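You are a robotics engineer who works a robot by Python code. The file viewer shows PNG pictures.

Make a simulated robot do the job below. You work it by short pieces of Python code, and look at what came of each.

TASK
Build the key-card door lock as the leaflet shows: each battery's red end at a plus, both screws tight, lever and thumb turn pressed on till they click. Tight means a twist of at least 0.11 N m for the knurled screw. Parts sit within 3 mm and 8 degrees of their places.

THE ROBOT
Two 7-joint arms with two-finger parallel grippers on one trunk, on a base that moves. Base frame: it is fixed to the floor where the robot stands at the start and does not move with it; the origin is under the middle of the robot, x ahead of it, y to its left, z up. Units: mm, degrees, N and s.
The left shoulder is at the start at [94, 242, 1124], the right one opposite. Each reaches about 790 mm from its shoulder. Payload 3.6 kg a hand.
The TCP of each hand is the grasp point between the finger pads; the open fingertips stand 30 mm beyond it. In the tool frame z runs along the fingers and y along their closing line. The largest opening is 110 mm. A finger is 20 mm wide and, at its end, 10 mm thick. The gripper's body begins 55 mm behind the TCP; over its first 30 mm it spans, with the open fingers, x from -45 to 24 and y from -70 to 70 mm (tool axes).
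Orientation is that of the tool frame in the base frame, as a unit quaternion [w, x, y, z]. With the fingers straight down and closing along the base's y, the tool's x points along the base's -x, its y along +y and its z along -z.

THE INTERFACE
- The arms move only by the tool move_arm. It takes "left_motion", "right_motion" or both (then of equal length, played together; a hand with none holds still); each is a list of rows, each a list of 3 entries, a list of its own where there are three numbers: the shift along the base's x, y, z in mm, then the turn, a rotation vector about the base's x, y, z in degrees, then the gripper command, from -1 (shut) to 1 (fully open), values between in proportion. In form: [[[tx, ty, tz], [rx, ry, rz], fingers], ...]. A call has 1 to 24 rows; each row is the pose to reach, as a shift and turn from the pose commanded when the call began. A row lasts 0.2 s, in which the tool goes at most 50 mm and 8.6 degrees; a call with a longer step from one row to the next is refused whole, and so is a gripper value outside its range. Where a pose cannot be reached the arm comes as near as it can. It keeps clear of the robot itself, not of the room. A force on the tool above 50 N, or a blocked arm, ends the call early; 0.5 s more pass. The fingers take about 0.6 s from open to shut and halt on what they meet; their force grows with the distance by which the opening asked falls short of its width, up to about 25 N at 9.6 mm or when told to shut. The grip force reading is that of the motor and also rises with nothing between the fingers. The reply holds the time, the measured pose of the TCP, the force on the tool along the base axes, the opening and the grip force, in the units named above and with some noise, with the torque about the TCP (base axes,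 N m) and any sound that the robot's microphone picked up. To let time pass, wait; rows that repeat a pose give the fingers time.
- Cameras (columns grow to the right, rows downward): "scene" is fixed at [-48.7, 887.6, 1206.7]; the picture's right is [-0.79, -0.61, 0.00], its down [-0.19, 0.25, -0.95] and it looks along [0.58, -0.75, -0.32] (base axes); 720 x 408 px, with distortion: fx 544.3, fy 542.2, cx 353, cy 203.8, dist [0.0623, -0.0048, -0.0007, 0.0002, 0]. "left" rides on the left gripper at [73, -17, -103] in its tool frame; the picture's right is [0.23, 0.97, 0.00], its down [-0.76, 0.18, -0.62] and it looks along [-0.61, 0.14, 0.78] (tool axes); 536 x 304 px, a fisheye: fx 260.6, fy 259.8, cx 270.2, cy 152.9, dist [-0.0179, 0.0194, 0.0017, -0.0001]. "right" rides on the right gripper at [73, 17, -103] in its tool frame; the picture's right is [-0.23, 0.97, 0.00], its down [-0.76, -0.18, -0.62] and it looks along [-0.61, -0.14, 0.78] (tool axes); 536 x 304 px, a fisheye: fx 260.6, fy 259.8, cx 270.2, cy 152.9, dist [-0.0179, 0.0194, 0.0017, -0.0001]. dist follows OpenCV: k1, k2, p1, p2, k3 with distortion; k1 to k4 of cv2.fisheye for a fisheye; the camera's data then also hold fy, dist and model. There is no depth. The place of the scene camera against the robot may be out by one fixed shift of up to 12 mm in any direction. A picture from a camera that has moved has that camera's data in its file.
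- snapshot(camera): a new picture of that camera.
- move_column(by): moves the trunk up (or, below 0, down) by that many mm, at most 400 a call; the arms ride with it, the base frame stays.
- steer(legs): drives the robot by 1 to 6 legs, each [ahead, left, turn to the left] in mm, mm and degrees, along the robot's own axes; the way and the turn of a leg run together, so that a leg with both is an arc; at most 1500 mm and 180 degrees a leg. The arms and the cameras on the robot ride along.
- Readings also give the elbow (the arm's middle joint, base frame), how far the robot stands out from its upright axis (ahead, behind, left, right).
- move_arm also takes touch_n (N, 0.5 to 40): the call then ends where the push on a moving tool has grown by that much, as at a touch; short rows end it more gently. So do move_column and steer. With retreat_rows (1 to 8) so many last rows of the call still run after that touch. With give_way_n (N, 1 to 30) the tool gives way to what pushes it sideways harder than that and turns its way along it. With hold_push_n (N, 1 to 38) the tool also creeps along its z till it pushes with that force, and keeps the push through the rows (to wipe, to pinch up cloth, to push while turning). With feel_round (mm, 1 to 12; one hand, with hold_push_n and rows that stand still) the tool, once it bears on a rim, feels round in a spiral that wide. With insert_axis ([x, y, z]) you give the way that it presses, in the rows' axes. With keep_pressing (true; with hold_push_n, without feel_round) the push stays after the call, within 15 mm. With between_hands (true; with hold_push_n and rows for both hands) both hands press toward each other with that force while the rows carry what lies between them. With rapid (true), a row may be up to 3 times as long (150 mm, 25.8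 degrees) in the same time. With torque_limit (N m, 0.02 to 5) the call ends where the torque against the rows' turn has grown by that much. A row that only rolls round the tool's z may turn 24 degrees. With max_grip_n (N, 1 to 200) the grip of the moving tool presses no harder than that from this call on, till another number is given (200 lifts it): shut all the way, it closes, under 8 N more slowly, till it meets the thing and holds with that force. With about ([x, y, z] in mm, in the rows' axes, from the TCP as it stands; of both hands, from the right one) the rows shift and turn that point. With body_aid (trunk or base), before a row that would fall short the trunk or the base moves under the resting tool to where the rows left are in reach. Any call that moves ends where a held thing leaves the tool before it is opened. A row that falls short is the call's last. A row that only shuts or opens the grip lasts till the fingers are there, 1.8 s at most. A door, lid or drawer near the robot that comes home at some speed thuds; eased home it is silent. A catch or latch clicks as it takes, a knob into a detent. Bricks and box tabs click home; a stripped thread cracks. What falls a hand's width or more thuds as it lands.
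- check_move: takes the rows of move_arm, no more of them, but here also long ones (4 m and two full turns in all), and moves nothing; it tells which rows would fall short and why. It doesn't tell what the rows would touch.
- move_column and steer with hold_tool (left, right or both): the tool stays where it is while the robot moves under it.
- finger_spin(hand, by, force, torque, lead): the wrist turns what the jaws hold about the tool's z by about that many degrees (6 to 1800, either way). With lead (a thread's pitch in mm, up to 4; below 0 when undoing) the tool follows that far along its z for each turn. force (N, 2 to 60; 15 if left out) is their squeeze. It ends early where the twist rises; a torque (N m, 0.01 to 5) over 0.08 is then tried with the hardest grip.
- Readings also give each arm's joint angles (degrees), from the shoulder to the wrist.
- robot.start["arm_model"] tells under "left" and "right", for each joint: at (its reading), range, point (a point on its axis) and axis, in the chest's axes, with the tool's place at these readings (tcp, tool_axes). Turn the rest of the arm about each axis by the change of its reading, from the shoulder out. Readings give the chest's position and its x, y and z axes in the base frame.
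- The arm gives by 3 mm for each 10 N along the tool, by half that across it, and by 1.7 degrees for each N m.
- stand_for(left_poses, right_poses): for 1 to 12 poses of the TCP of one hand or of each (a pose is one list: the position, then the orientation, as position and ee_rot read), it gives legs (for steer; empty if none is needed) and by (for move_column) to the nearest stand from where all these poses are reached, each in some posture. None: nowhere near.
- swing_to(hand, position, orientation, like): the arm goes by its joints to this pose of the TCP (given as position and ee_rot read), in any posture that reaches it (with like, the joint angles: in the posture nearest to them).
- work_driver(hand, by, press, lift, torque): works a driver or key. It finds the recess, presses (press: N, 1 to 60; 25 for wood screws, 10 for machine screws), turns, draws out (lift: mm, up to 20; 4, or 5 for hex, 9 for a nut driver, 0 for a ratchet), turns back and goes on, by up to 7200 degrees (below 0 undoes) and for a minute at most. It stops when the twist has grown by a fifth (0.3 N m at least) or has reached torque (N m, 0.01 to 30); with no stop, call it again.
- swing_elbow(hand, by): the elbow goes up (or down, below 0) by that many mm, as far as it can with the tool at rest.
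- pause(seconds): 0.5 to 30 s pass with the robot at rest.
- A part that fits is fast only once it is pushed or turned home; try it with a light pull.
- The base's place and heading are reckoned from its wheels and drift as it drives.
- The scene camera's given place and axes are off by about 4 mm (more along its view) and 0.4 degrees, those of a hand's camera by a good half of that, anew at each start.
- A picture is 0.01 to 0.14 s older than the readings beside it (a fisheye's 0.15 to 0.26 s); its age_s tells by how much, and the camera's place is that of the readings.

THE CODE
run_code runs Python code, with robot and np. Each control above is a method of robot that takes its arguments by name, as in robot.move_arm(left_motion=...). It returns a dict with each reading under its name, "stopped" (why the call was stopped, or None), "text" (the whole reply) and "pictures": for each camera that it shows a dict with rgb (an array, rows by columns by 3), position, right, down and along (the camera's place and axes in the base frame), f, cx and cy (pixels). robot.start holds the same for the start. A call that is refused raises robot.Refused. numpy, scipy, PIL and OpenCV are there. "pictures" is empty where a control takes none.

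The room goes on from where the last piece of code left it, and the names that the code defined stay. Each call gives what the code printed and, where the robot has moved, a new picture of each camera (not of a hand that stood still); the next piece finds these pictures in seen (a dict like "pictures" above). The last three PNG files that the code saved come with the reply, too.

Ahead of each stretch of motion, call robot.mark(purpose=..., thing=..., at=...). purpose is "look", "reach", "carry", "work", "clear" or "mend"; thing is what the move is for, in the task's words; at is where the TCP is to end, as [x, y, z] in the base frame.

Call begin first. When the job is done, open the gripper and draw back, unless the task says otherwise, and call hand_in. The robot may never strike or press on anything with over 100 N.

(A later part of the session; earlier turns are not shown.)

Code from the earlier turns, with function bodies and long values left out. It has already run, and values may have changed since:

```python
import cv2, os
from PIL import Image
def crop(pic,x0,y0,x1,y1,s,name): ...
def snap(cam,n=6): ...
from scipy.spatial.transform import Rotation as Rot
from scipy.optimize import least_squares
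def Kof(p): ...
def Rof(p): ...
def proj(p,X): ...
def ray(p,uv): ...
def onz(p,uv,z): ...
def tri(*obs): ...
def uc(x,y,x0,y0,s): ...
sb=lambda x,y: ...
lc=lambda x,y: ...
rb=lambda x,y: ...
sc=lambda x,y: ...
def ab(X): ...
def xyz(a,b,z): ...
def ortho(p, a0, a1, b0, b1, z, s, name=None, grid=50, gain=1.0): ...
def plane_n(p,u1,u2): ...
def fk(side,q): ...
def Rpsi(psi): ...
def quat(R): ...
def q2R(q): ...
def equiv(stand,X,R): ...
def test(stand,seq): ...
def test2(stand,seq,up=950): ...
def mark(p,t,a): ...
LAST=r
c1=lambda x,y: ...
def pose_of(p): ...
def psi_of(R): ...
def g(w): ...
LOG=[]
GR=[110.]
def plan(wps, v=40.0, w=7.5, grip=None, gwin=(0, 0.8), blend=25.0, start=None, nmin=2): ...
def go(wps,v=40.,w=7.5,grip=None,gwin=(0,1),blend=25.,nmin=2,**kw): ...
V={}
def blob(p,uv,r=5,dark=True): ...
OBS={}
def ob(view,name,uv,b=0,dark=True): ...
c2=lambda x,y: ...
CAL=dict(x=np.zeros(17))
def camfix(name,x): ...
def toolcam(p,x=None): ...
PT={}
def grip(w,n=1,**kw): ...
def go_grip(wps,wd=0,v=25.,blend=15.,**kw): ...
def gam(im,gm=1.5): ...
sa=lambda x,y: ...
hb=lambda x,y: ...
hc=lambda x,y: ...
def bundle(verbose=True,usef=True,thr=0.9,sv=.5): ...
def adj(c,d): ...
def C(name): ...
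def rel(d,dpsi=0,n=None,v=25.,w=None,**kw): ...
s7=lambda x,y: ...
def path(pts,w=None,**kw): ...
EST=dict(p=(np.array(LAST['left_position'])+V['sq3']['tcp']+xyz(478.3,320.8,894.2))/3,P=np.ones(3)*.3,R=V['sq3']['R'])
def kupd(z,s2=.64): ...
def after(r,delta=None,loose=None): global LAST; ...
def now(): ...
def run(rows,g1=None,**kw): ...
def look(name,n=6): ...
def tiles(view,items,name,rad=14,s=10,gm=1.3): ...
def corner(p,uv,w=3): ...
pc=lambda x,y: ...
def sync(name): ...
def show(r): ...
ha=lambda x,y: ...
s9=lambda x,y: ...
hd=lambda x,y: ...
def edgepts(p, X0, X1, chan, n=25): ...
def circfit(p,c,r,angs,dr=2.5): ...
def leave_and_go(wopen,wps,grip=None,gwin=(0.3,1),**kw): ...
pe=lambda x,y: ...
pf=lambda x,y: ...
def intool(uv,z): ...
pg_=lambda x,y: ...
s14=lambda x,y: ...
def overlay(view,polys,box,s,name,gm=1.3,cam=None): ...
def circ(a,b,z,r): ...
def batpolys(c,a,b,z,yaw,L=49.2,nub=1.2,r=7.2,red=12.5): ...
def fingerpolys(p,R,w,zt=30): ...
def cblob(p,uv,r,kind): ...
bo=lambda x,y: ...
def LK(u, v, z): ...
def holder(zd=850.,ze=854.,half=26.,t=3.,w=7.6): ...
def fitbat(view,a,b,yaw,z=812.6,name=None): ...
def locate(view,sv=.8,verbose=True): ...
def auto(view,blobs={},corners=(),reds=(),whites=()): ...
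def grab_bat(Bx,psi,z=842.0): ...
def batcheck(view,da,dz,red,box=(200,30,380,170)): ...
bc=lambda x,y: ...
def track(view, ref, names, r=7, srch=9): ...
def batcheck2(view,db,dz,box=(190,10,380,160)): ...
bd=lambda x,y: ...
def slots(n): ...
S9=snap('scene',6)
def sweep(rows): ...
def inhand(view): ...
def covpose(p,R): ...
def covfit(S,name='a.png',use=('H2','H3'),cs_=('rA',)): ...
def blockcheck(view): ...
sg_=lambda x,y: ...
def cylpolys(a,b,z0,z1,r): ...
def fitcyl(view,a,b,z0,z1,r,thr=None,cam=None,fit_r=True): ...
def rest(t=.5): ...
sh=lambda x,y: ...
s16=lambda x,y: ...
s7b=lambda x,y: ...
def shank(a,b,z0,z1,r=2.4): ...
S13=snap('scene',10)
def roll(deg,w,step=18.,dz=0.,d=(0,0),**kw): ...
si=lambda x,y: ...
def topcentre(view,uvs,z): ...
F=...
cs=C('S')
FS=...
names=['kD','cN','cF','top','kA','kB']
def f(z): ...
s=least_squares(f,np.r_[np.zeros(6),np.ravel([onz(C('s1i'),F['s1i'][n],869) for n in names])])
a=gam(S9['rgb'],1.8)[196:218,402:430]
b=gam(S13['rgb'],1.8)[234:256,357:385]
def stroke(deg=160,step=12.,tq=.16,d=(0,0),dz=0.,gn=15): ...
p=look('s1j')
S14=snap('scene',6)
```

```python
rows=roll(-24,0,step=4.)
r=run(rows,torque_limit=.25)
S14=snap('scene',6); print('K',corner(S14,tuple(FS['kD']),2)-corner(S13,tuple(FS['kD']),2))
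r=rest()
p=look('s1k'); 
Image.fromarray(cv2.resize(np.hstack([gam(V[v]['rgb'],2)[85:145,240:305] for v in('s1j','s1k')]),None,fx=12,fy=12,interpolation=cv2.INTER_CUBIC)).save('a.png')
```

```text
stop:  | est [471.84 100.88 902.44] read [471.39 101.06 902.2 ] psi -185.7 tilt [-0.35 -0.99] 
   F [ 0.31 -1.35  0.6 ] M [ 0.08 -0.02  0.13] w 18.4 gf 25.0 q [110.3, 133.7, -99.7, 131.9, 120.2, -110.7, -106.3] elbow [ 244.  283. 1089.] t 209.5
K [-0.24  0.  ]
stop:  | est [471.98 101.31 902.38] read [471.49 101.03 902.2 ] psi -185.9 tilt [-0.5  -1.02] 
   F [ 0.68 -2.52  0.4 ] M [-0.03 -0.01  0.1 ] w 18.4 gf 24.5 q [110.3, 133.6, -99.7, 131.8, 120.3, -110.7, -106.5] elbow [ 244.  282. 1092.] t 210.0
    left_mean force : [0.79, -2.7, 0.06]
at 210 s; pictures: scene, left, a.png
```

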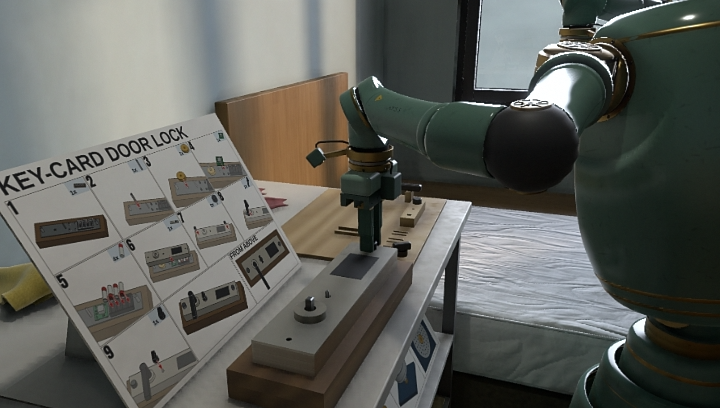

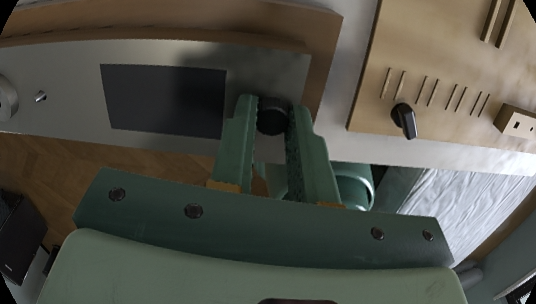

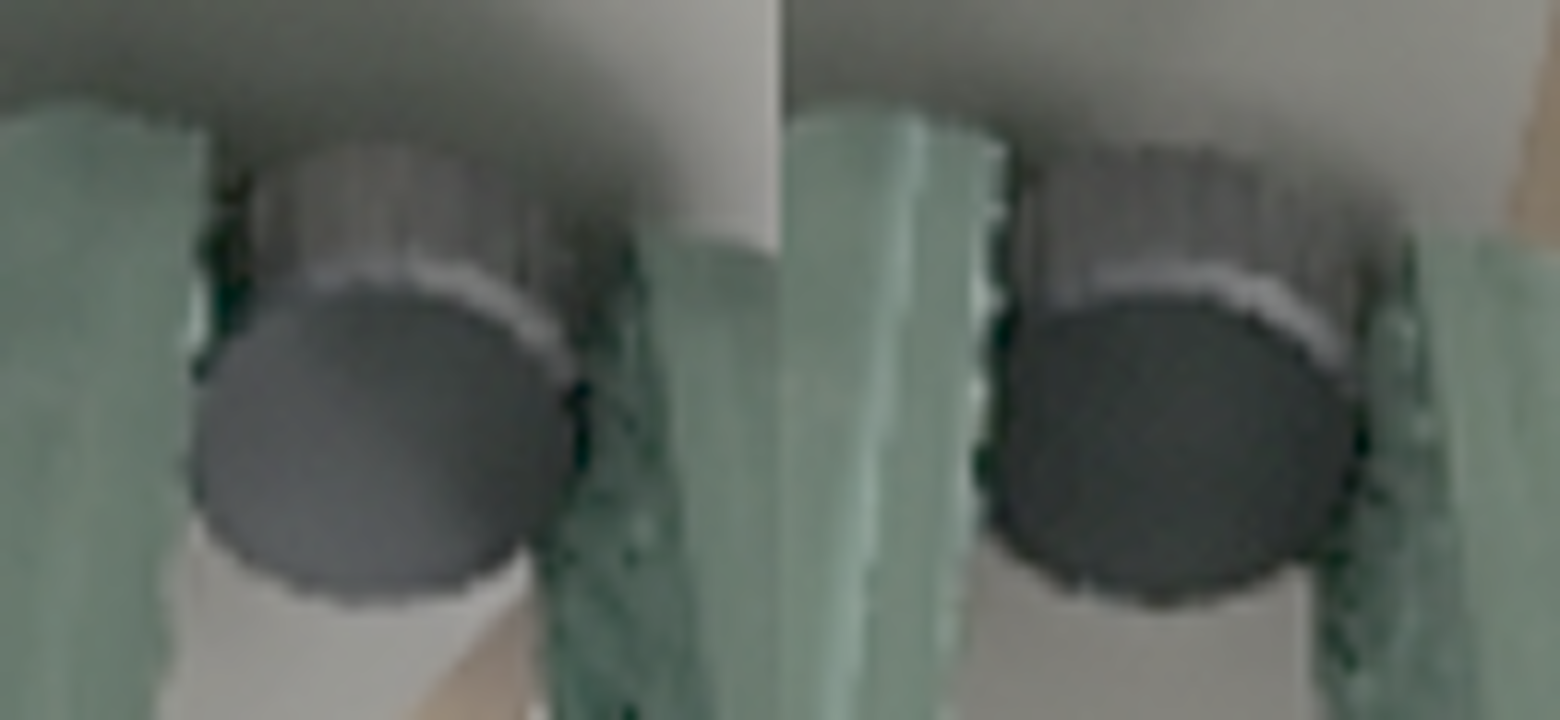

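```python
def twist(n=4):
    m=[LAST['left_moment'][2]]
    for i in range(n):
        r=robot.pause(seconds=.5); m.append(r['left_moment'][2])
        for k in r:
            if k not in robot.start and 'mean' not in k and 'allow' not in k: print(k,r[k])
    print('twist',m,'mean %.3f'%np.mean(m)); return np.mean(m)
print(np.std([l['left_moment'][2] for l in LOG if l['left_grasp_force']<1]),np.mean([l['left_moment'][2] for l in LOG if l['left_grasp_force']<1]))
r=run(roll(-32,0,step=4.),torque_limit=.14)
twist(3)
S14=snap('scene',6); print('K',corner(S14,tuple(FS['kD']),2)-corner(S13,tuple(FS['kD']),2))
```

```text
0.020067911910195694 0.0014285714285714292
stop:  | est [471.81 101.6  902.6 ] read [471.33 101.18 902.4 ] psi 142.4 tilt [-0.36 -0.91] 
   F [-2.03 -3.14  0.3 ] M [ 0.02 -0.02  0.12] w 18.5 gf 25.3 q [115.8, 134.5, -101.0, 132.0, 122.4, -117.1, -135.4] elbow [ 244.  278. 1065.] t 212.3
twist [0.12, 0.07, 0.09, 0.09] mean 0.092
K [-0.26  0.29]
at 214 s; pictures: scene, left
```

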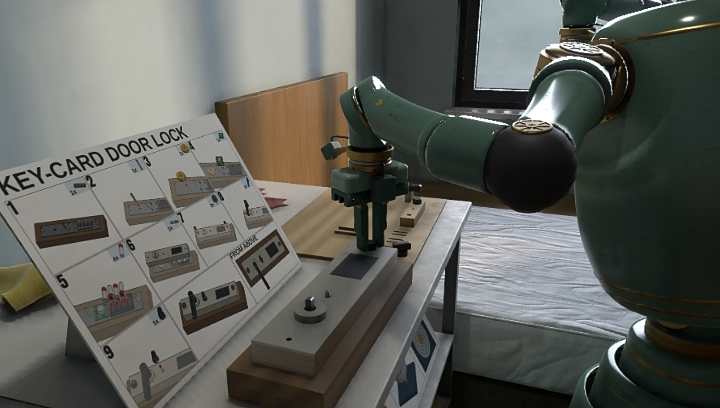

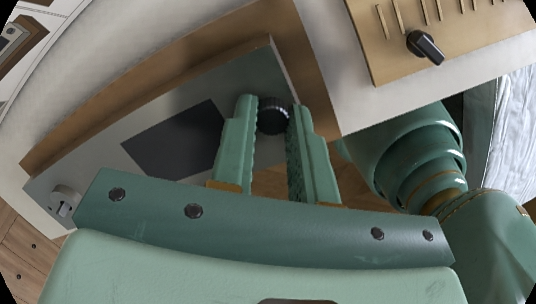

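```python
import inspect
print(list(V.keys())[-30:])
print({k:np.round(ab(v),1).tolist() for k,v in PT.items()})
p=look('t0')
crop(p['rgb'],0,0,536,304,2,'a.png')
s=snap('scene',6)
crop(s['rgb'],0,0,720,408,2,'b.png')
```

```text
['b3d', 'b3e', 'b2a', 'b2b', 'b2c', 'b2d', 'b2e', 'b1a', 'b1b', 'b1c', 'b1d', 'b1e', 'cov1', 'cov2', 'cov3', 'cov4', 'cov5', 'cov6', 's1a', 's1b', 's1c', 's1d', 's1e', 's1f', 's1g', 's1h', 's1i', 'S13', 's1j', 's1k']
{'H1': [572.6, -2.6, 835.3], 'H2': [572.6, -171.2, 835.4], 'H3': [572.7, -279.3, 834.8], 'cFR': [612.1, -295.5, 834.1], 'cNR': [534.5, -295.1, 833.3], 'hFL': [494.0, -164.1, 825.1], 'hNL': [464.1, -165.0, 824.8], 'postL': [479.7, 376.2, 865.7], 'postR': [478.3, 101.1, 865.2], 'rFL': [596.7, -30.6, 835.8], 'rFR': [596.8, -110.1, 835.4], 'rNL': [548.7, -30.5, 835.9], 'rNR': [549.6, -110.9, 835.5], 'rose': [572.9, -223.8, 844.6], 's1': [481.7, -225.1, 833.3], 's2': [482.7, -265.8, 833.7], 'sp': [479.1, -184.5, 878.2], 'sq': [479.4, 320.5, 841.6], 'pgF': [498.5, 247.6, 853.8], 'pgN': [458.6, 248.1, 854.3], 'pin': [478.7, 268.9, 877.0], 'plFL': [515.0, 388.4, 841.8], 'plNL': [444.3, 388.4, 841.8], 'plNR': [443.1, 89.4, 840.4], 'tip': [475.1, 324.5, 891.8], 'tip2': [473.3, 324.4, 843.0], 'hub': [650.3, -180.6, 818.1], 'canC': [658.2, -39.9, 820.0], 'pFL': [666.6, -7.2, 809.2], 'pFR': [685.7, -58.6, 807.1], 'pNR': [643.6, -73.1, 807.3], 'phL': [636.1, -24.3, 806.7], 'phR': [648.0, -63.6, 808.4], 'hubc': [474.3, 317.6, 912.6], 'bF': [506.0, 256.0, 861.5], 'bN': [450.1, 255.8, 861.5], 'bhF': [497.8, 248.1, 861.8], 'm1': [462.3, 193.4, 845.0], 'p1': [494.1, 193.0, 844.3], 'p2': [462.7, 173.0, 844.1], 'plFR': [512.7, 89.3, 841.7], 'm3': [462.5, 153.2, 844.3], 'p3': [494.1, 153.1, 844.3], 'B2': [701.4, -178.1, 812.6], 'K1': [477.7, 100.9, 868.4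], 'K3': [479.0, 376.0, 868.9], 'kA': [502.2, 208.5, 868.6], 'kB': [454.2, 208.7, 868.6], 'kC': [501.8, 128.7, 868.5], 'kD': [453.8, 128.9, 868.5]}
at 214 s; pictures: a.png, b.png
```

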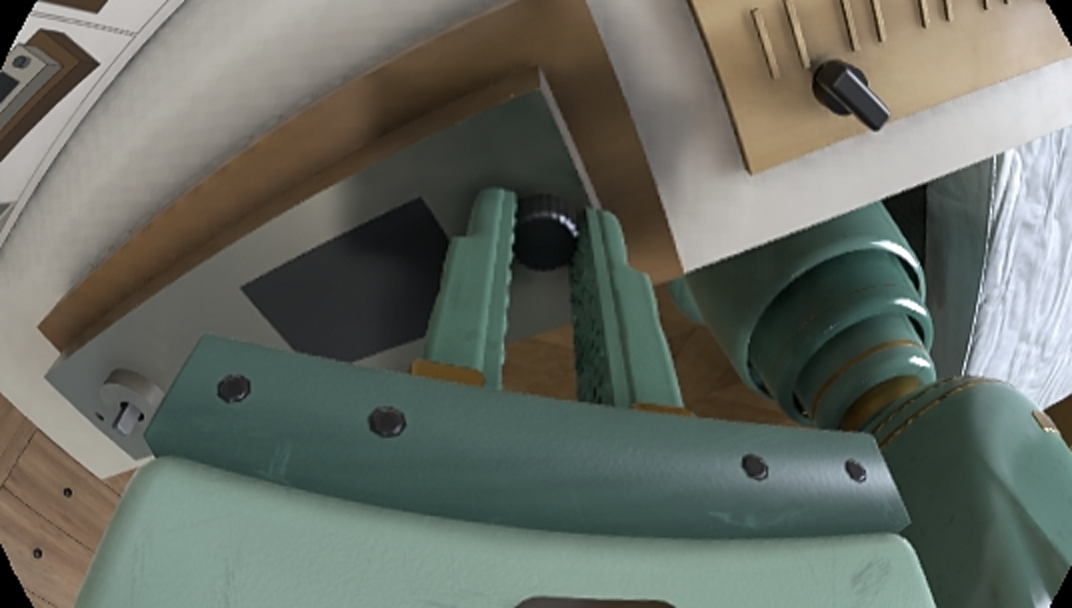

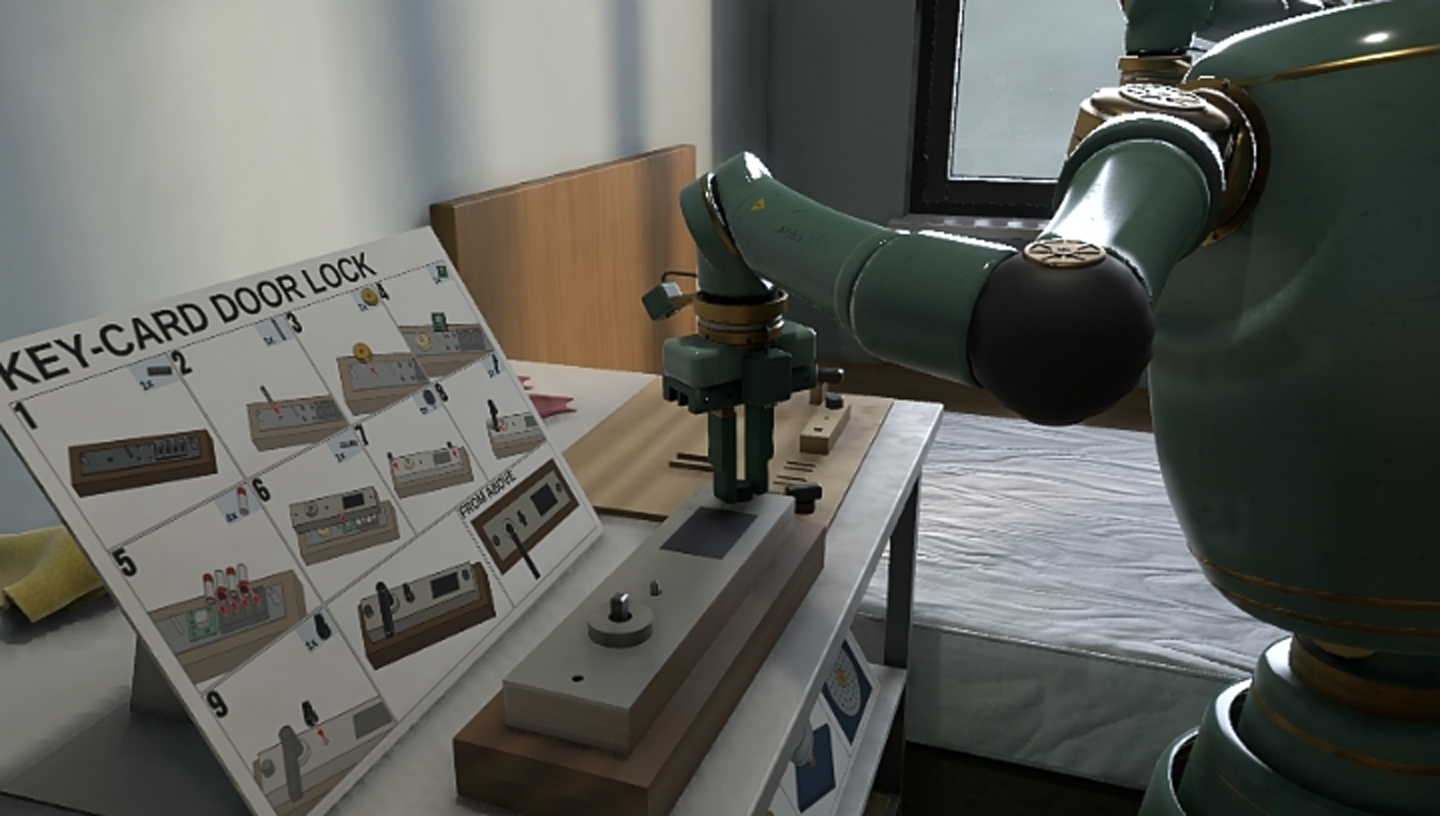

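```python
print(robot.start['arm_model']['left'])
ims=[]
for n in ['s1j','s1k','t0']:
    ims.append(cv2.resize(gam(V[n]['rgb'],2.0)[85:145,235:315],None,fx=8,fy=8,interpolation=cv2.INTER_CUBIC))
    print(n,ab(V[n]['tcp']),psi_of(V[n]['R']))
Image.fromarray(np.hstack(ims)).save('a.png')
for l in LOG[-14:]:
    print(l['clock'],l['stopped'],ab(l['left_position']),round(psi_of(q2R(l['left_ee_rot'])),1),ab(l['left_contact_force']),l['left_moment'],l['left_grip_width'],l['left_grasp_force'])
s=snap('scene',16)
Image.fromarray(cv2.resize(gam(s['rgb'],1.8)[215:270,335:405],None,fx=14,fy=14,interpolation=cv2.INTER_CUBIC)).save('b.png')
```

```text
{'at': [3.03, 125.46, 32.58, 127.35, 161.28, -101.0, 79.65], 'range': [[-66.0, 170.0], [-23.0, 147.0], [-147.0, 147.0], [2.0, 144.0], [-164.0, 164.0], [-164.0, 164.0], [-172.0, 172.0]], 'point': [[19.4, 173.5, 0.2], [19.4, 241.6, 0.2], [16.5, 317.8, 54.4], [33.5, 486.6, 195.1], [109.0, 431.5, 220.0], [240.0, 286.1, 226.4], [251.4, 286.1, 172.6]], 'axis': [[0.0, -1.0, -0.0001], [0.9986, 0.0, 0.0534], [0.031, -0.8144, -0.5794], [0.5743, 0.489, -0.6566], [-0.6691, 0.7425, -0.0324], [-0.9368, -0.1569, 0.3129], [-0.2072, 0.0001, 0.9783]], 'slides': [False, False, False, False, False, False, False], 'tcp': [279.4, 286.1, 40.5], 'tool_axes': [[-0.9783, -0.0015, -0.2072], [-0.0015, 1.0, -0.0004], [0.2072, -0.0001, -0.9783]]}
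s1j [470.45 100.62 901.57] -160.07339297706974
s1k [471.98 101.31 902.38] -185.8825923245551
t0 [471.81 101.6  902.6 ] 142.37658496487285
126.7 None [478.43  96.44 925.1 ] -0.0 [-0.54 -0.04  0.1 ] [-0.01, 0.02, 0.0] 18.4 25.3
128.8 stopped in row 8 (left hand): the force on the tool changed by as much as was asked; the commanded pose now lies on the row's line, as far along as the tool got [479.97 105.71 916.1 ] -0.0 [-0.41 -0.29  0.5 ] [-0.03, 0.04, 0.01] 18.4 25.2
130.9 stopped in row 8 (left hand): the force on the tool changed by as much as was asked; the commanded pose now lies on the row's line, as far along as the tool got [477.36 101.7  912.6 ] -0.0 [-0.2   0.38  1.1 ] [-0.01, 0.02, -0.02] 18.4 24.7
133.6 stopped in row 10 (left hand): the force on the tool changed by as much as was asked; the commanded pose now lies on the row's line, as far along as the tool got [478.82  99.68 902.5 ] -0.0 [-0.39 -2.92 -1.6 ] [-0.01, -0.01, 0.0] 18.4 24.6
195.7 None [469.19 102.38 901.1 ] 99.9 [0.32 0.01 0.9 ] [0.01, 0.02, 0.0] 30.0 0.1
199.8 None [469.44 102.19 901.5 ] -0.2 [ 0.76 -0.24 -0.4 ] [0.03, -0.04, -0.01] 37.8 0.1
200.3 None [470.75 103.36 901.9 ] -0.2 [ 0.29 -0.09 -0.8 ] [-0.02, 0.02, 0.04] 37.8 0.0
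201.5 None [470.07 100.85 902.  ] -0.0 [-0.15 -0.48 -0.3 ] [0.06, 0.08, -0.04] 18.8 14.2
206.0 None [470.1  100.62 901.5 ] -160.1 [ 3.39 -0.54  1.4 ] [0.09, 0.01, 0.1] 18.9 14.1
206.9 stopped in row 3 (left hand): the torque grew by the amount asked; the commanded pose is now the measured one [471.52 100.81 902.  ] -162.0 [-0.86  0.27  2.  ] [-0.04, -0.01, -0.07] 18.4 24.5
207.5 None [471.52 100.81 902.  ] -161.9 [-0.58  0.5   1.3 ] [0.04, 0.05, 0.01] 18.4 25.0
209.5 None [471.39 101.06 902.2 ] -185.7 [ 0.31 -1.35  0.6 ] [0.08, 0.0, 0.13] 18.4 25.0
210.0 None [471.49 101.03 902.2 ] -185.9 [ 0.68 -2.52  0.4 ] [-0.03, -0.02, 0.1] 18.4 24.5
212.3 None [471.33 101.18 902.4 ] 142.3 [-2.03 -3.14  0.3 ] [0.02, -0.01, 0.12] 18.5 25.3
at 214 s; pictures: a.png, b.png
```

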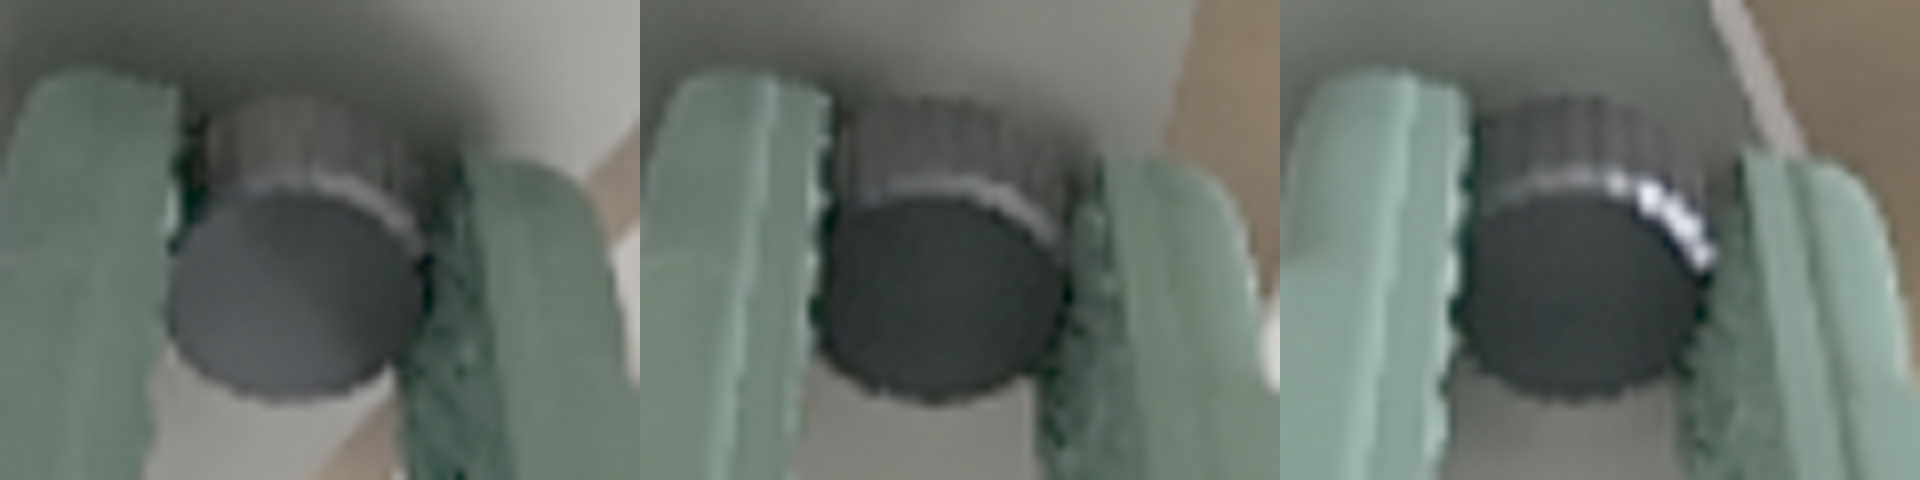

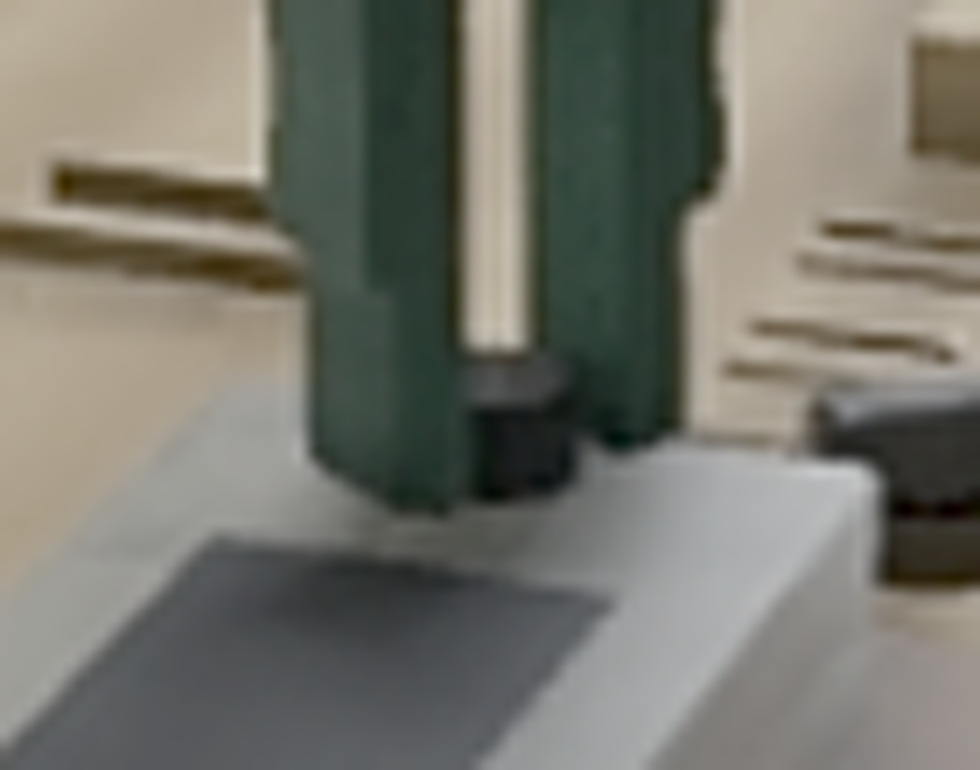

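```python
look('t0',24)
mark('work','knurled screw',EST['p'])
r=run(roll(-22.5,0,step=6,d=(-.3,-.5)),torque_limit=.12)
twist(3); look('t1',24)
ims=[]
for n in ['t0','t1']:
    ims.append(cv2.resize(gam(V[n]['rgb'],2.0)[90:140,250:300],None,fx=14,fy=14,interpolation=cv2.INTER_CUBIC))
    print(n,ab(V[n]['tcp']),psi_of(V[n]['R']))
Image.fromarray(np.hstack(ims)).save('a.png')
```

```text
stop: stopped in row 4 (left hand): the torque grew by the amount asked; the commanded pose is now the measured one | est [471.64 101.08 902.14] read [471.26 101.31 902.3 ] psi 126.3 tilt [-0.19 -0.82] 
   F [-1.22 -0.88  1.4 ] M [ 0.08 -0.06 -0.12] w 18.4 gf 24.6 q [118.5, 134.9, -102.2, 132.2, 122.7, -119.9, -150.0] elbow [ 244.  278. 1055.] t 215.4
twist [-0.12, 0.0, -0.02, -0.05] mean -0.048
t0 [471.81 101.6  902.6 ] 142.37658496487285
t1 [471.64 101.08 902.14] 126.27042224645938
at 217 s; pictures: scene, left, a.png
```

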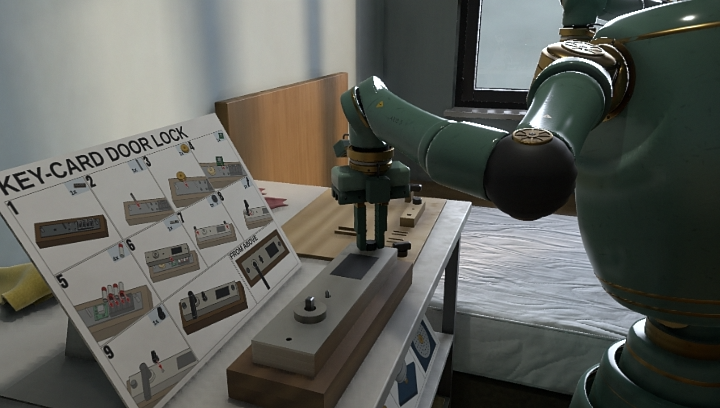

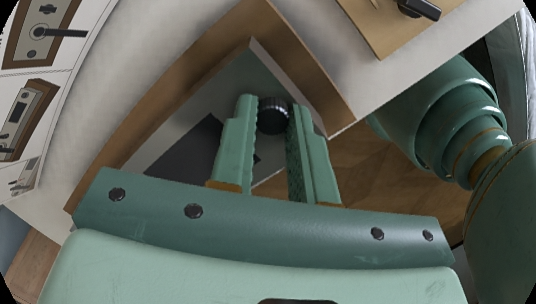

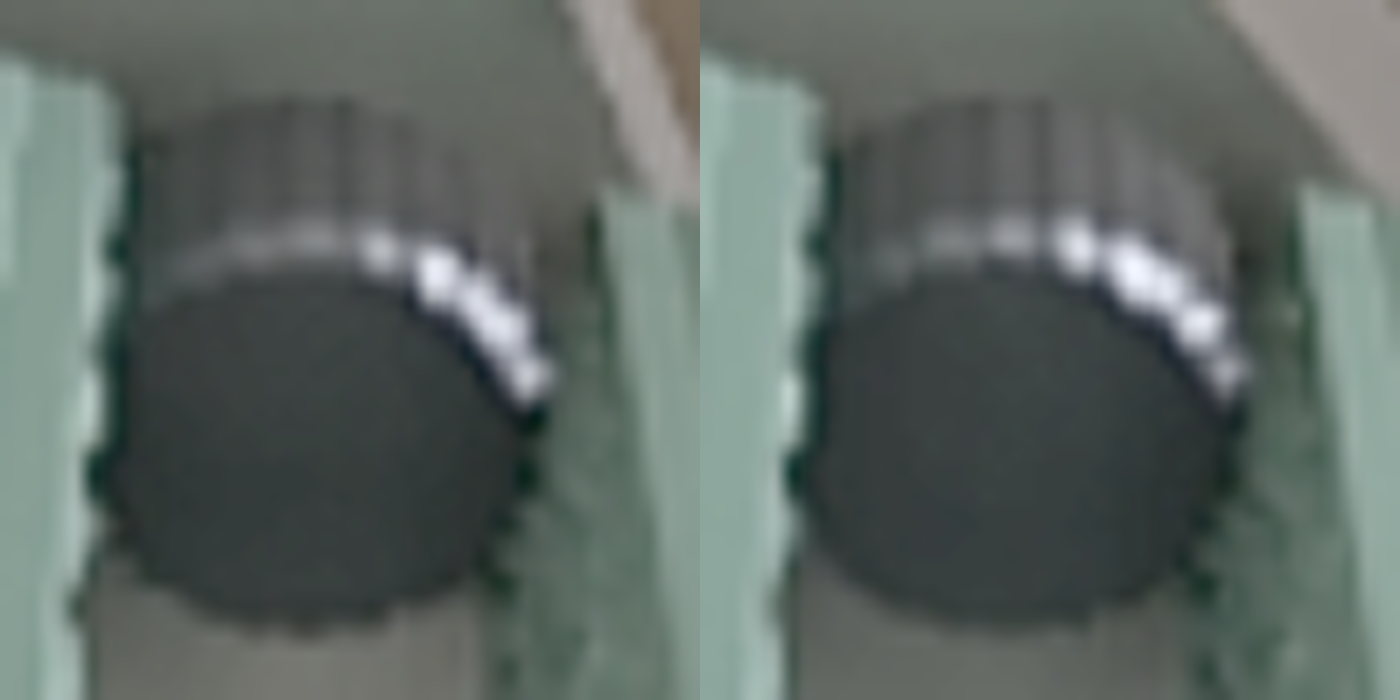

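```python
r=run(roll(-5,0,step=1.7),torque_limit=.3)
twist(4); look('t2',24)
ims=[]
for n in ['t1','t2']:
    ims.append(cv2.resize(gam(V[n]['rgb'],2.0)[90:140,250:300],None,fx=14,fy=14,interpolation=cv2.INTER_CUBIC))
    print(n,ab(V[n]['tcp']),psi_of(V[n]['R']))
Image.fromarray(np.hstack(ims)).save('a.png')
```

```text
stop:  | est [471.75 101.27 902.33] read [471.29 101.41 902.3 ] psi 121.5 tilt [ 0.03 -1.12] 
   F [-0.47 -2.16  1.  ] M [-0.01 -0.03  0.15] w 18.4 gf 24.8 q [119.3, 135.3, -102.4, 132.1, 122.8, -120.4, -154.8] elbow [ 238.  277. 1055.] t 218.1
twist [0.15, 0.1, 0.07, 0.02, 0.05] mean 0.078
t1 [471.64 101.08 902.14] 126.27042224645938
t2 [471.75 101.27 902.33] 121.51050222407218
at 220 s; pictures: scene, left, a.png
```

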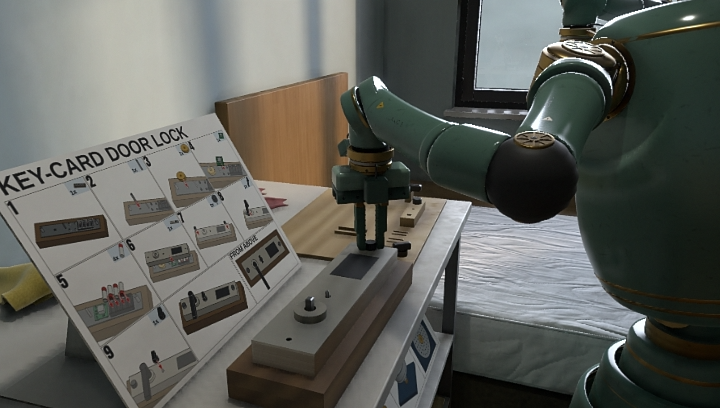

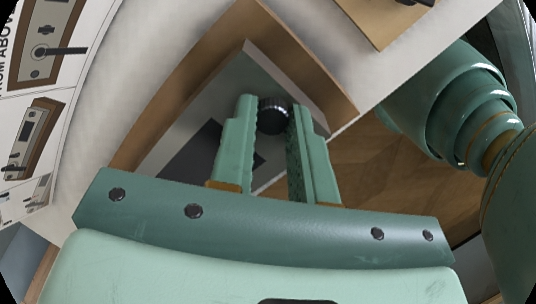

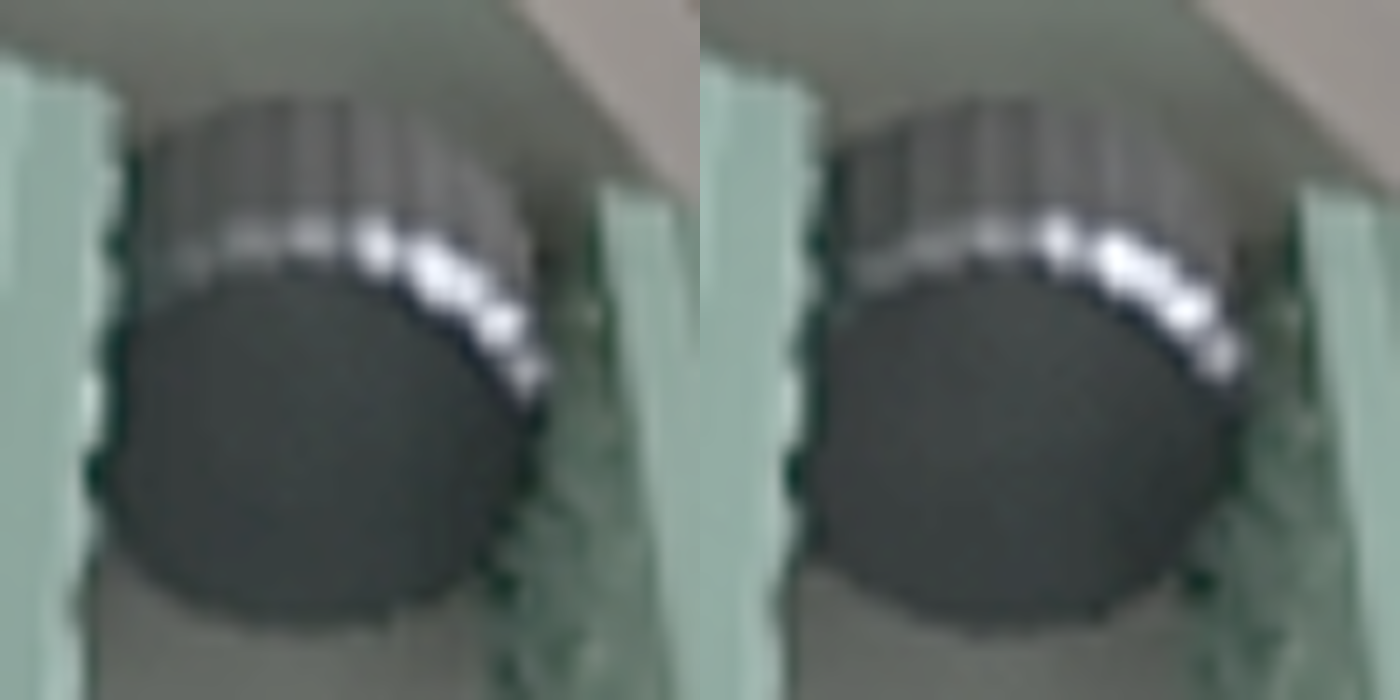

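```python
def fly(wps,dpsi,w,n,pre=0,blend=25.,Rend=None,r0=0.):
    # path through (a,b,z) points while rolling by dpsi about the vertical, ending level
    p,R=now(); ps0=psi_of(R)
    rows,_=plan([tuple(q)+(R,) for q in wps],v=1e4,blend=blend,nmin=2)
    Ps=[np.zeros(3)]+[xyz(*q)-p for q in wps]; pts=[Ps[0]]
    for i in range(1,len(Ps)-1):
        l0=np.linalg.norm(Ps[i]-Ps[i-1]);l1=np.linalg.norm(Ps[i+1]-Ps[i])
        u=Ps[i]+(Ps[i-1]-Ps[i])*min(.5,blend/l0); x=Ps[i]+(Ps[i+1]-Ps[i])*min(.5,blend/l1)
        for t in np.linspace(0,1,12): pts.append((1-t)**2*u+2*t*(1-t)*Ps[i]+t*t*x)
    pts=np.array(pts+[Ps[-1]]); s=np.r_[0,np.cumsum(np.linalg.norm(np.diff(pts,axis=0),axis=1)+1e-9)]
    lev=Rot.from_matrix(Rpsi(ps0)@R.T).as_rotvec()
    rows=[[[0.,0.,0.],[0.,0.,0.],g(w)]]*pre
    for i in range(n):
        t=(i+1)/n; e=t*t*(3-2*t)*.8+.2*t
        q=[float(np.interp(e*s[-1],s,pts[:,k])) for k in range(3)]
        tr=np.clip((t-r0)/(1-r0),0,1); er=tr*tr*(3-2*tr)*.5+.5*tr
        rv=(Rot.from_rotvec([0,0,np.radians(dpsi*er)])*Rot.from_rotvec(lev*min(1,(i+1)/2))).as_rotvec(degrees=True)
        if abs(dpsi*er)>90 and np.sign(rv[2])!=np.sign(dpsi): m=np.linalg.norm(rv); rv=rv*(m-360)/m
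        rows.append([q,[float(x) for x in rv],g(w)])
    return rows
rows=fly([(472,101,935),(482,-240,925),(482.7,-265.7,888)],-10-(psi_of(EST['R'])-360),38,22,pre=1)
print(np.round([r[0]+r[1] for r in rows],1))
print(robot.check_move(left_motion=rows)['text'])
```

```text
[[   0.     0.     0.     0.     0.     0. ]
 [   0.1   -0.     5.7    0.5    0.2    5.9]
 [   0.1   -0.1   15.     1.     0.5   13.1]
 [   1.6   -3.9   26.6    1.     0.6   21.4]
 [   6.3  -17.5   31.8    0.9    0.6   30.7]
 [  12.2  -34.7   31.6    0.9    0.7   41. ]
 [  18.9  -53.9   31.     0.8    0.8   52. ]
 [  26.2  -74.9   30.4    0.7    0.9   63.7]
 [  33.9  -97.3   29.7    0.7    1.    75.9]
 [  42.  -120.7   28.9    0.6    1.1   88.5]
 [  50.3 -144.8   28.2    0.4    1.2  101.3]
 [  58.8 -169.3   27.4    0.3    1.3  114.2]
 [  67.3 -193.8   26.7    0.2    1.4  127.2]
 [  75.6 -217.9   25.9    0.     1.5  140. ]
 [  83.7 -241.3   25.2   -0.1    1.5  152.6]
 [  91.5 -263.7   24.5   -0.3    1.6  164.8]
 [  98.7 -284.7   23.8   -0.5    1.6  176.5]
 [ 105.4 -303.9   23.    -0.7    1.7  187.5]
 [ 111.  -320.3   17.9   -0.9    1.7  197.8]
 [ 115.  -331.7    8.2   -1.1    1.8  207.1]
 [ 117.4 -338.8   -2.    -1.3    1.8  215.4]
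 [ 119.1 -343.8   -9.7   -1.5    1.8  222.6]
 [ 120.2 -346.9  -14.3   -1.7    1.8  228.5]]
every row is in reach
at 220 s; pictures: scene
```

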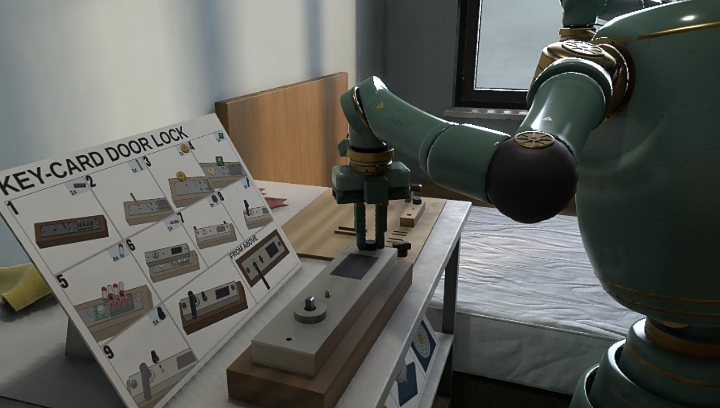

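```python
mark('reach','second knurled screw',xyz(482.7,-265.7,888))
try:
    r=run(rows); rest(); p=look('s2a',10)
    crop(gam(p['rgb'],1.3),0,0,536,304,2.5,'a.png')
except robot.Refused as e: print('refused',e)
```

```text
refused row 5 steps farther than a row can; nothing moved
at 220 s; pictures: scene
```

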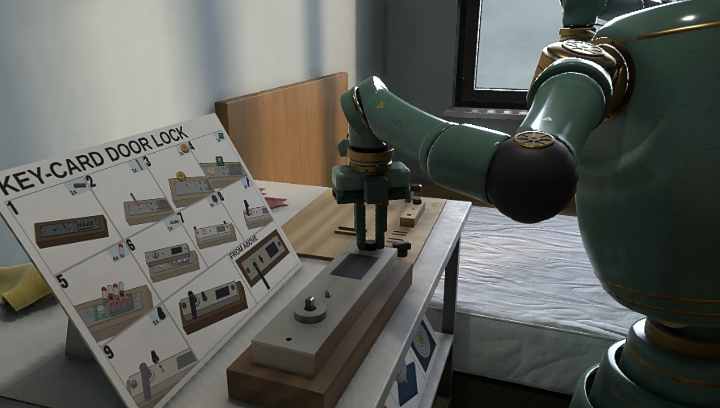

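```python
def fly(wps,dpsi,w,n,pre=0,blend=25.,ease=.8):
    p,R=now(); ps0=psi_of(R)
    Ps=[np.zeros(3)]+[xyz(*q)-p for q in wps]; pts=[Ps[0]]
    for i in range(1,len(Ps)-1):
        l0=np.linalg.norm(Ps[i]-Ps[i-1]);l1=np.linalg.norm(Ps[i+1]-Ps[i])
        u=Ps[i]+(Ps[i-1]-Ps[i])*min(.5,blend/l0); x=Ps[i]+(Ps[i+1]-Ps[i])*min(.5,blend/l1)
        for t in np.linspace(0,1,12): pts.append((1-t)**2*u+2*t*(1-t)*Ps[i]+t*t*x)
    pts=np.array(pts+[Ps[-1]]); s=np.r_[0,np.cumsum(np.linalg.norm(np.diff(pts,axis=0),axis=1)+1e-9)]
    lev=Rot.from_matrix(Rpsi(ps0)@R.T).as_rotvec()
    rows=[[[0.,0.,0.],[0.,0.,0.],g(w)]]*pre
    wt=np.ones(n); wt[0]=.6; wt[-1]=.5; er=np.cumsum(wt)/wt.sum()
    for i in range(n):
        t=(i+1)/n; e=t*t*(3-2*t)*ease+(1-ease)*t
        q=[float(np.interp(e*s[-1],s,pts[:,k])) for k in range(3)]
        rv=(Rot.from_rotvec([0,0,np.radians(dpsi*er[i])])*Rot.from_rotvec(lev*min(1,(i+1)/4))).as_rotvec(degrees=True)
        if abs(dpsi*er[i])>90 and np.sign(rv[2])!=np.sign(dpsi): m=np.linalg.norm(rv); rv=rv*(m-360)/m
        rows.append([q,[float(x) for x in rv],g(w)])
    return rows
rows=fly([(472,101,935),(482,-240,925),(482.7,-265.7,888)],-52-(psi_of(EST['R'])-360),38,23,pre=1)
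c=robot.check_move(left_motion=rows)['text']; print(c)
if 'every row' in c:
    r=run(rows); rest(); p=look('s2a',10)
    crop(gam(p['rgb'],1.3),0,0,536,304,2.5,'a.png')
```

```text
every row is in reach
stop:  | est [ 482.31 -265.23  888.06] read [ 480.95 -265.05  887.4 ] psi -52.3 tilt [-0.03  0.  ] 
   F [ 0.51 -0.37 -0.1 ] M [ 0.01 -0.03 -0.03] w 37.5 gf 0.1 q [94.1, 59.0, -89.0, 116.4, 116.7, -104.7, 83.0] elbow [ 514.   24. 1099.] t 225.5
stop:  | est [ 481.99 -264.59  888.4 ] read [ 480.98 -264.96  887.7 ] psi -52.5 tilt [ 0.02 -0.03] 
   F [-0.01  0.32  0.8 ] M [ 0.03 -0.01  0.04] w 37.5 gf 0.0 q [94.1, 59.1, -89.0, 116.5, 116.7, -104.7, 82.8] elbow [ 514.   24. 1099.] t 226.0
    left_mean force : [-0.06, -0.07, 0.22]
at 226 s; pictures: scene, left, a.png
```

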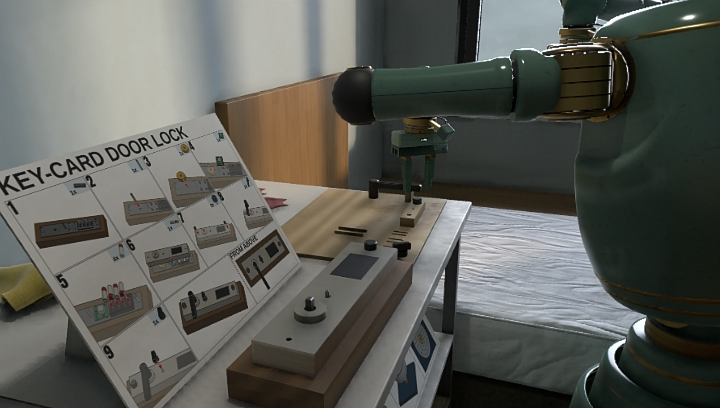

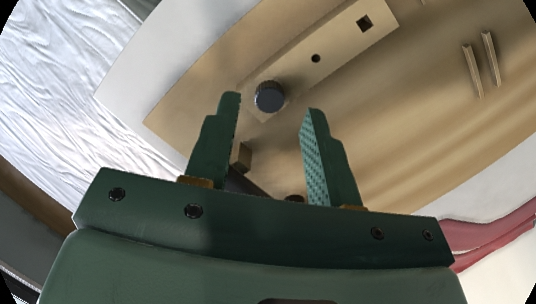

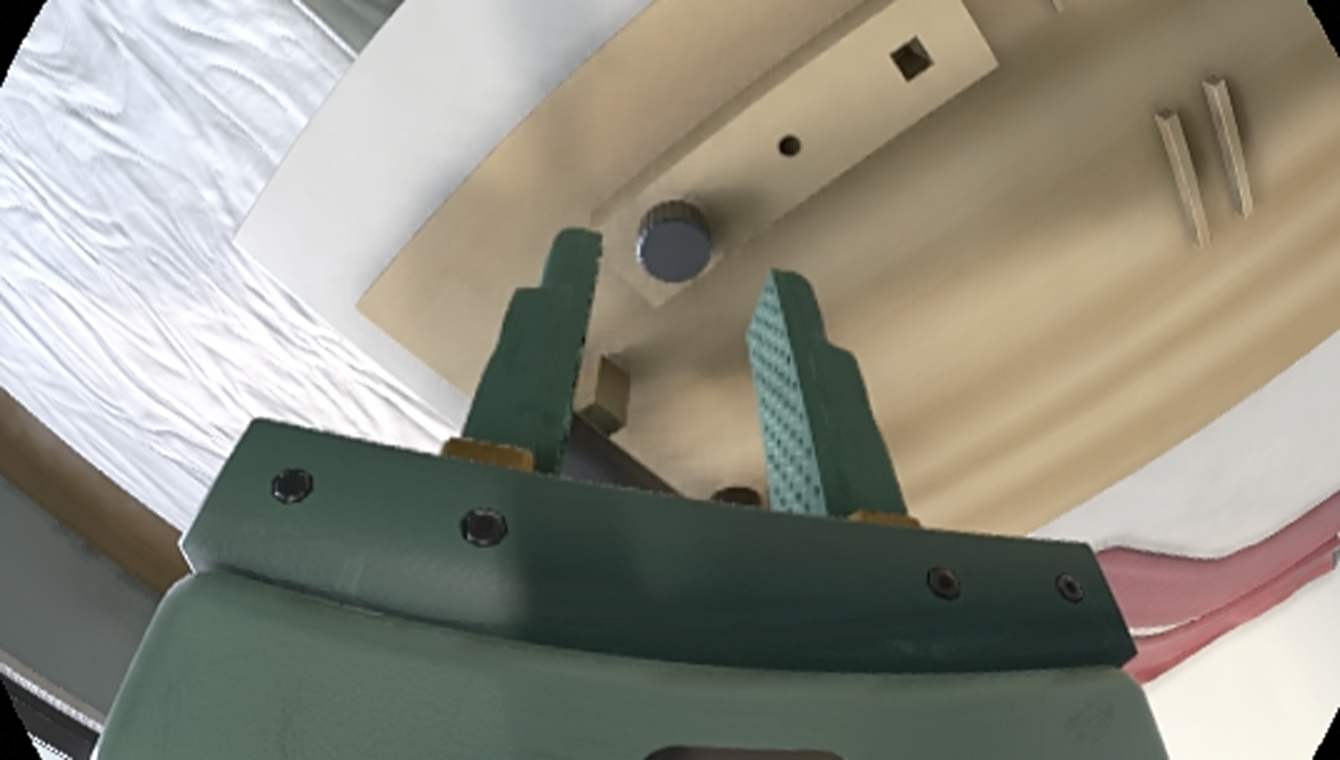

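```python
print([ (k,np.round(v,1)) for k,v in OBS.items() if k[0] in('s1a','s1b','s1c')])
p=V['s2a']
for n in ['hFL','s1','s2']: print(n,proj(C('s2a'),PT[n]))
ob('s2a','hFL',corner(p,(399,26)))
u=blob(p,(315.5,58),7); print('hole1',u,ab(onz(C('s2a'),u,824.8)),'hFL',ab(onz(C('s2a'),OBS[('s2a','hFL')],825)))
for z0,z1 in ((824.8,833.6),(824.8,834.8)):
    print('fit',z0,z1,fitcyl('s2a',482.7,-265.7,z0,z1,10), fitcyl('s1a',482.7,-265.7,z0,z1,10))
x=fitcyl('s2a',482.7,-265.7,824.8,834.,10)
overlay('s2a',cylpolys(x[0],x[1],824.8,834,x[2]),(235,65,305,125),12,'a.png')
s=snap('scene',24); V['S14']=s
overlay(s,cylpolys(471.1,101.1,868.4,878,10)+[[(447.6,130.5,868.5),(450.2,210,868.5),(497.7,207.7,868.5)]],(320,225,410,285),14,'b.png',gm=1.6,cam=C('S'))
Image.fromarray(cv2.resize(gam(s['rgb'],1.6)[225:285,320:410],None,fx=14,fy=14,interpolation=cv2.INTER_CUBIC)).save('c.png')
```

```text
[(('s1a', 'hNL'), array([358.4,  90.9])), (('s1a', 'hFL'), array([344.4, 125.4])), (('s1a', 's1'), array([270.1,  98.8])), (('s1a', 's2'), array([209.6,  89.1])), (('s1b', 'hNL'), array([358.8,  93.1])), (('s1b', 'hFL'), array([344.7, 127.7])), (('s1b', 's1'), array([268.8, 101.2])), (('s1b', 's2'), array([207.2,  91.4]))]
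hFL [[399.99  23.42]]
s1 [[319.11  60.92]]
s2 [[269.69  97.86]]
hole1 (np.float64(315.3558477784419), np.float64(58.03795576808129)) [ 481.77 -226.42  824.8 ] hFL [ 494.94 -165.54  825.  ]
fit 824.8 833.6 [ 483.29 -266.63   10.22] [ 482.53 -265.62   10.35]
fit 824.8 834.8 [ 483.01 -266.42    9.97] [ 482.15 -265.66   10.03]
at 226 s; pictures: a.png, b.png, c.png
```

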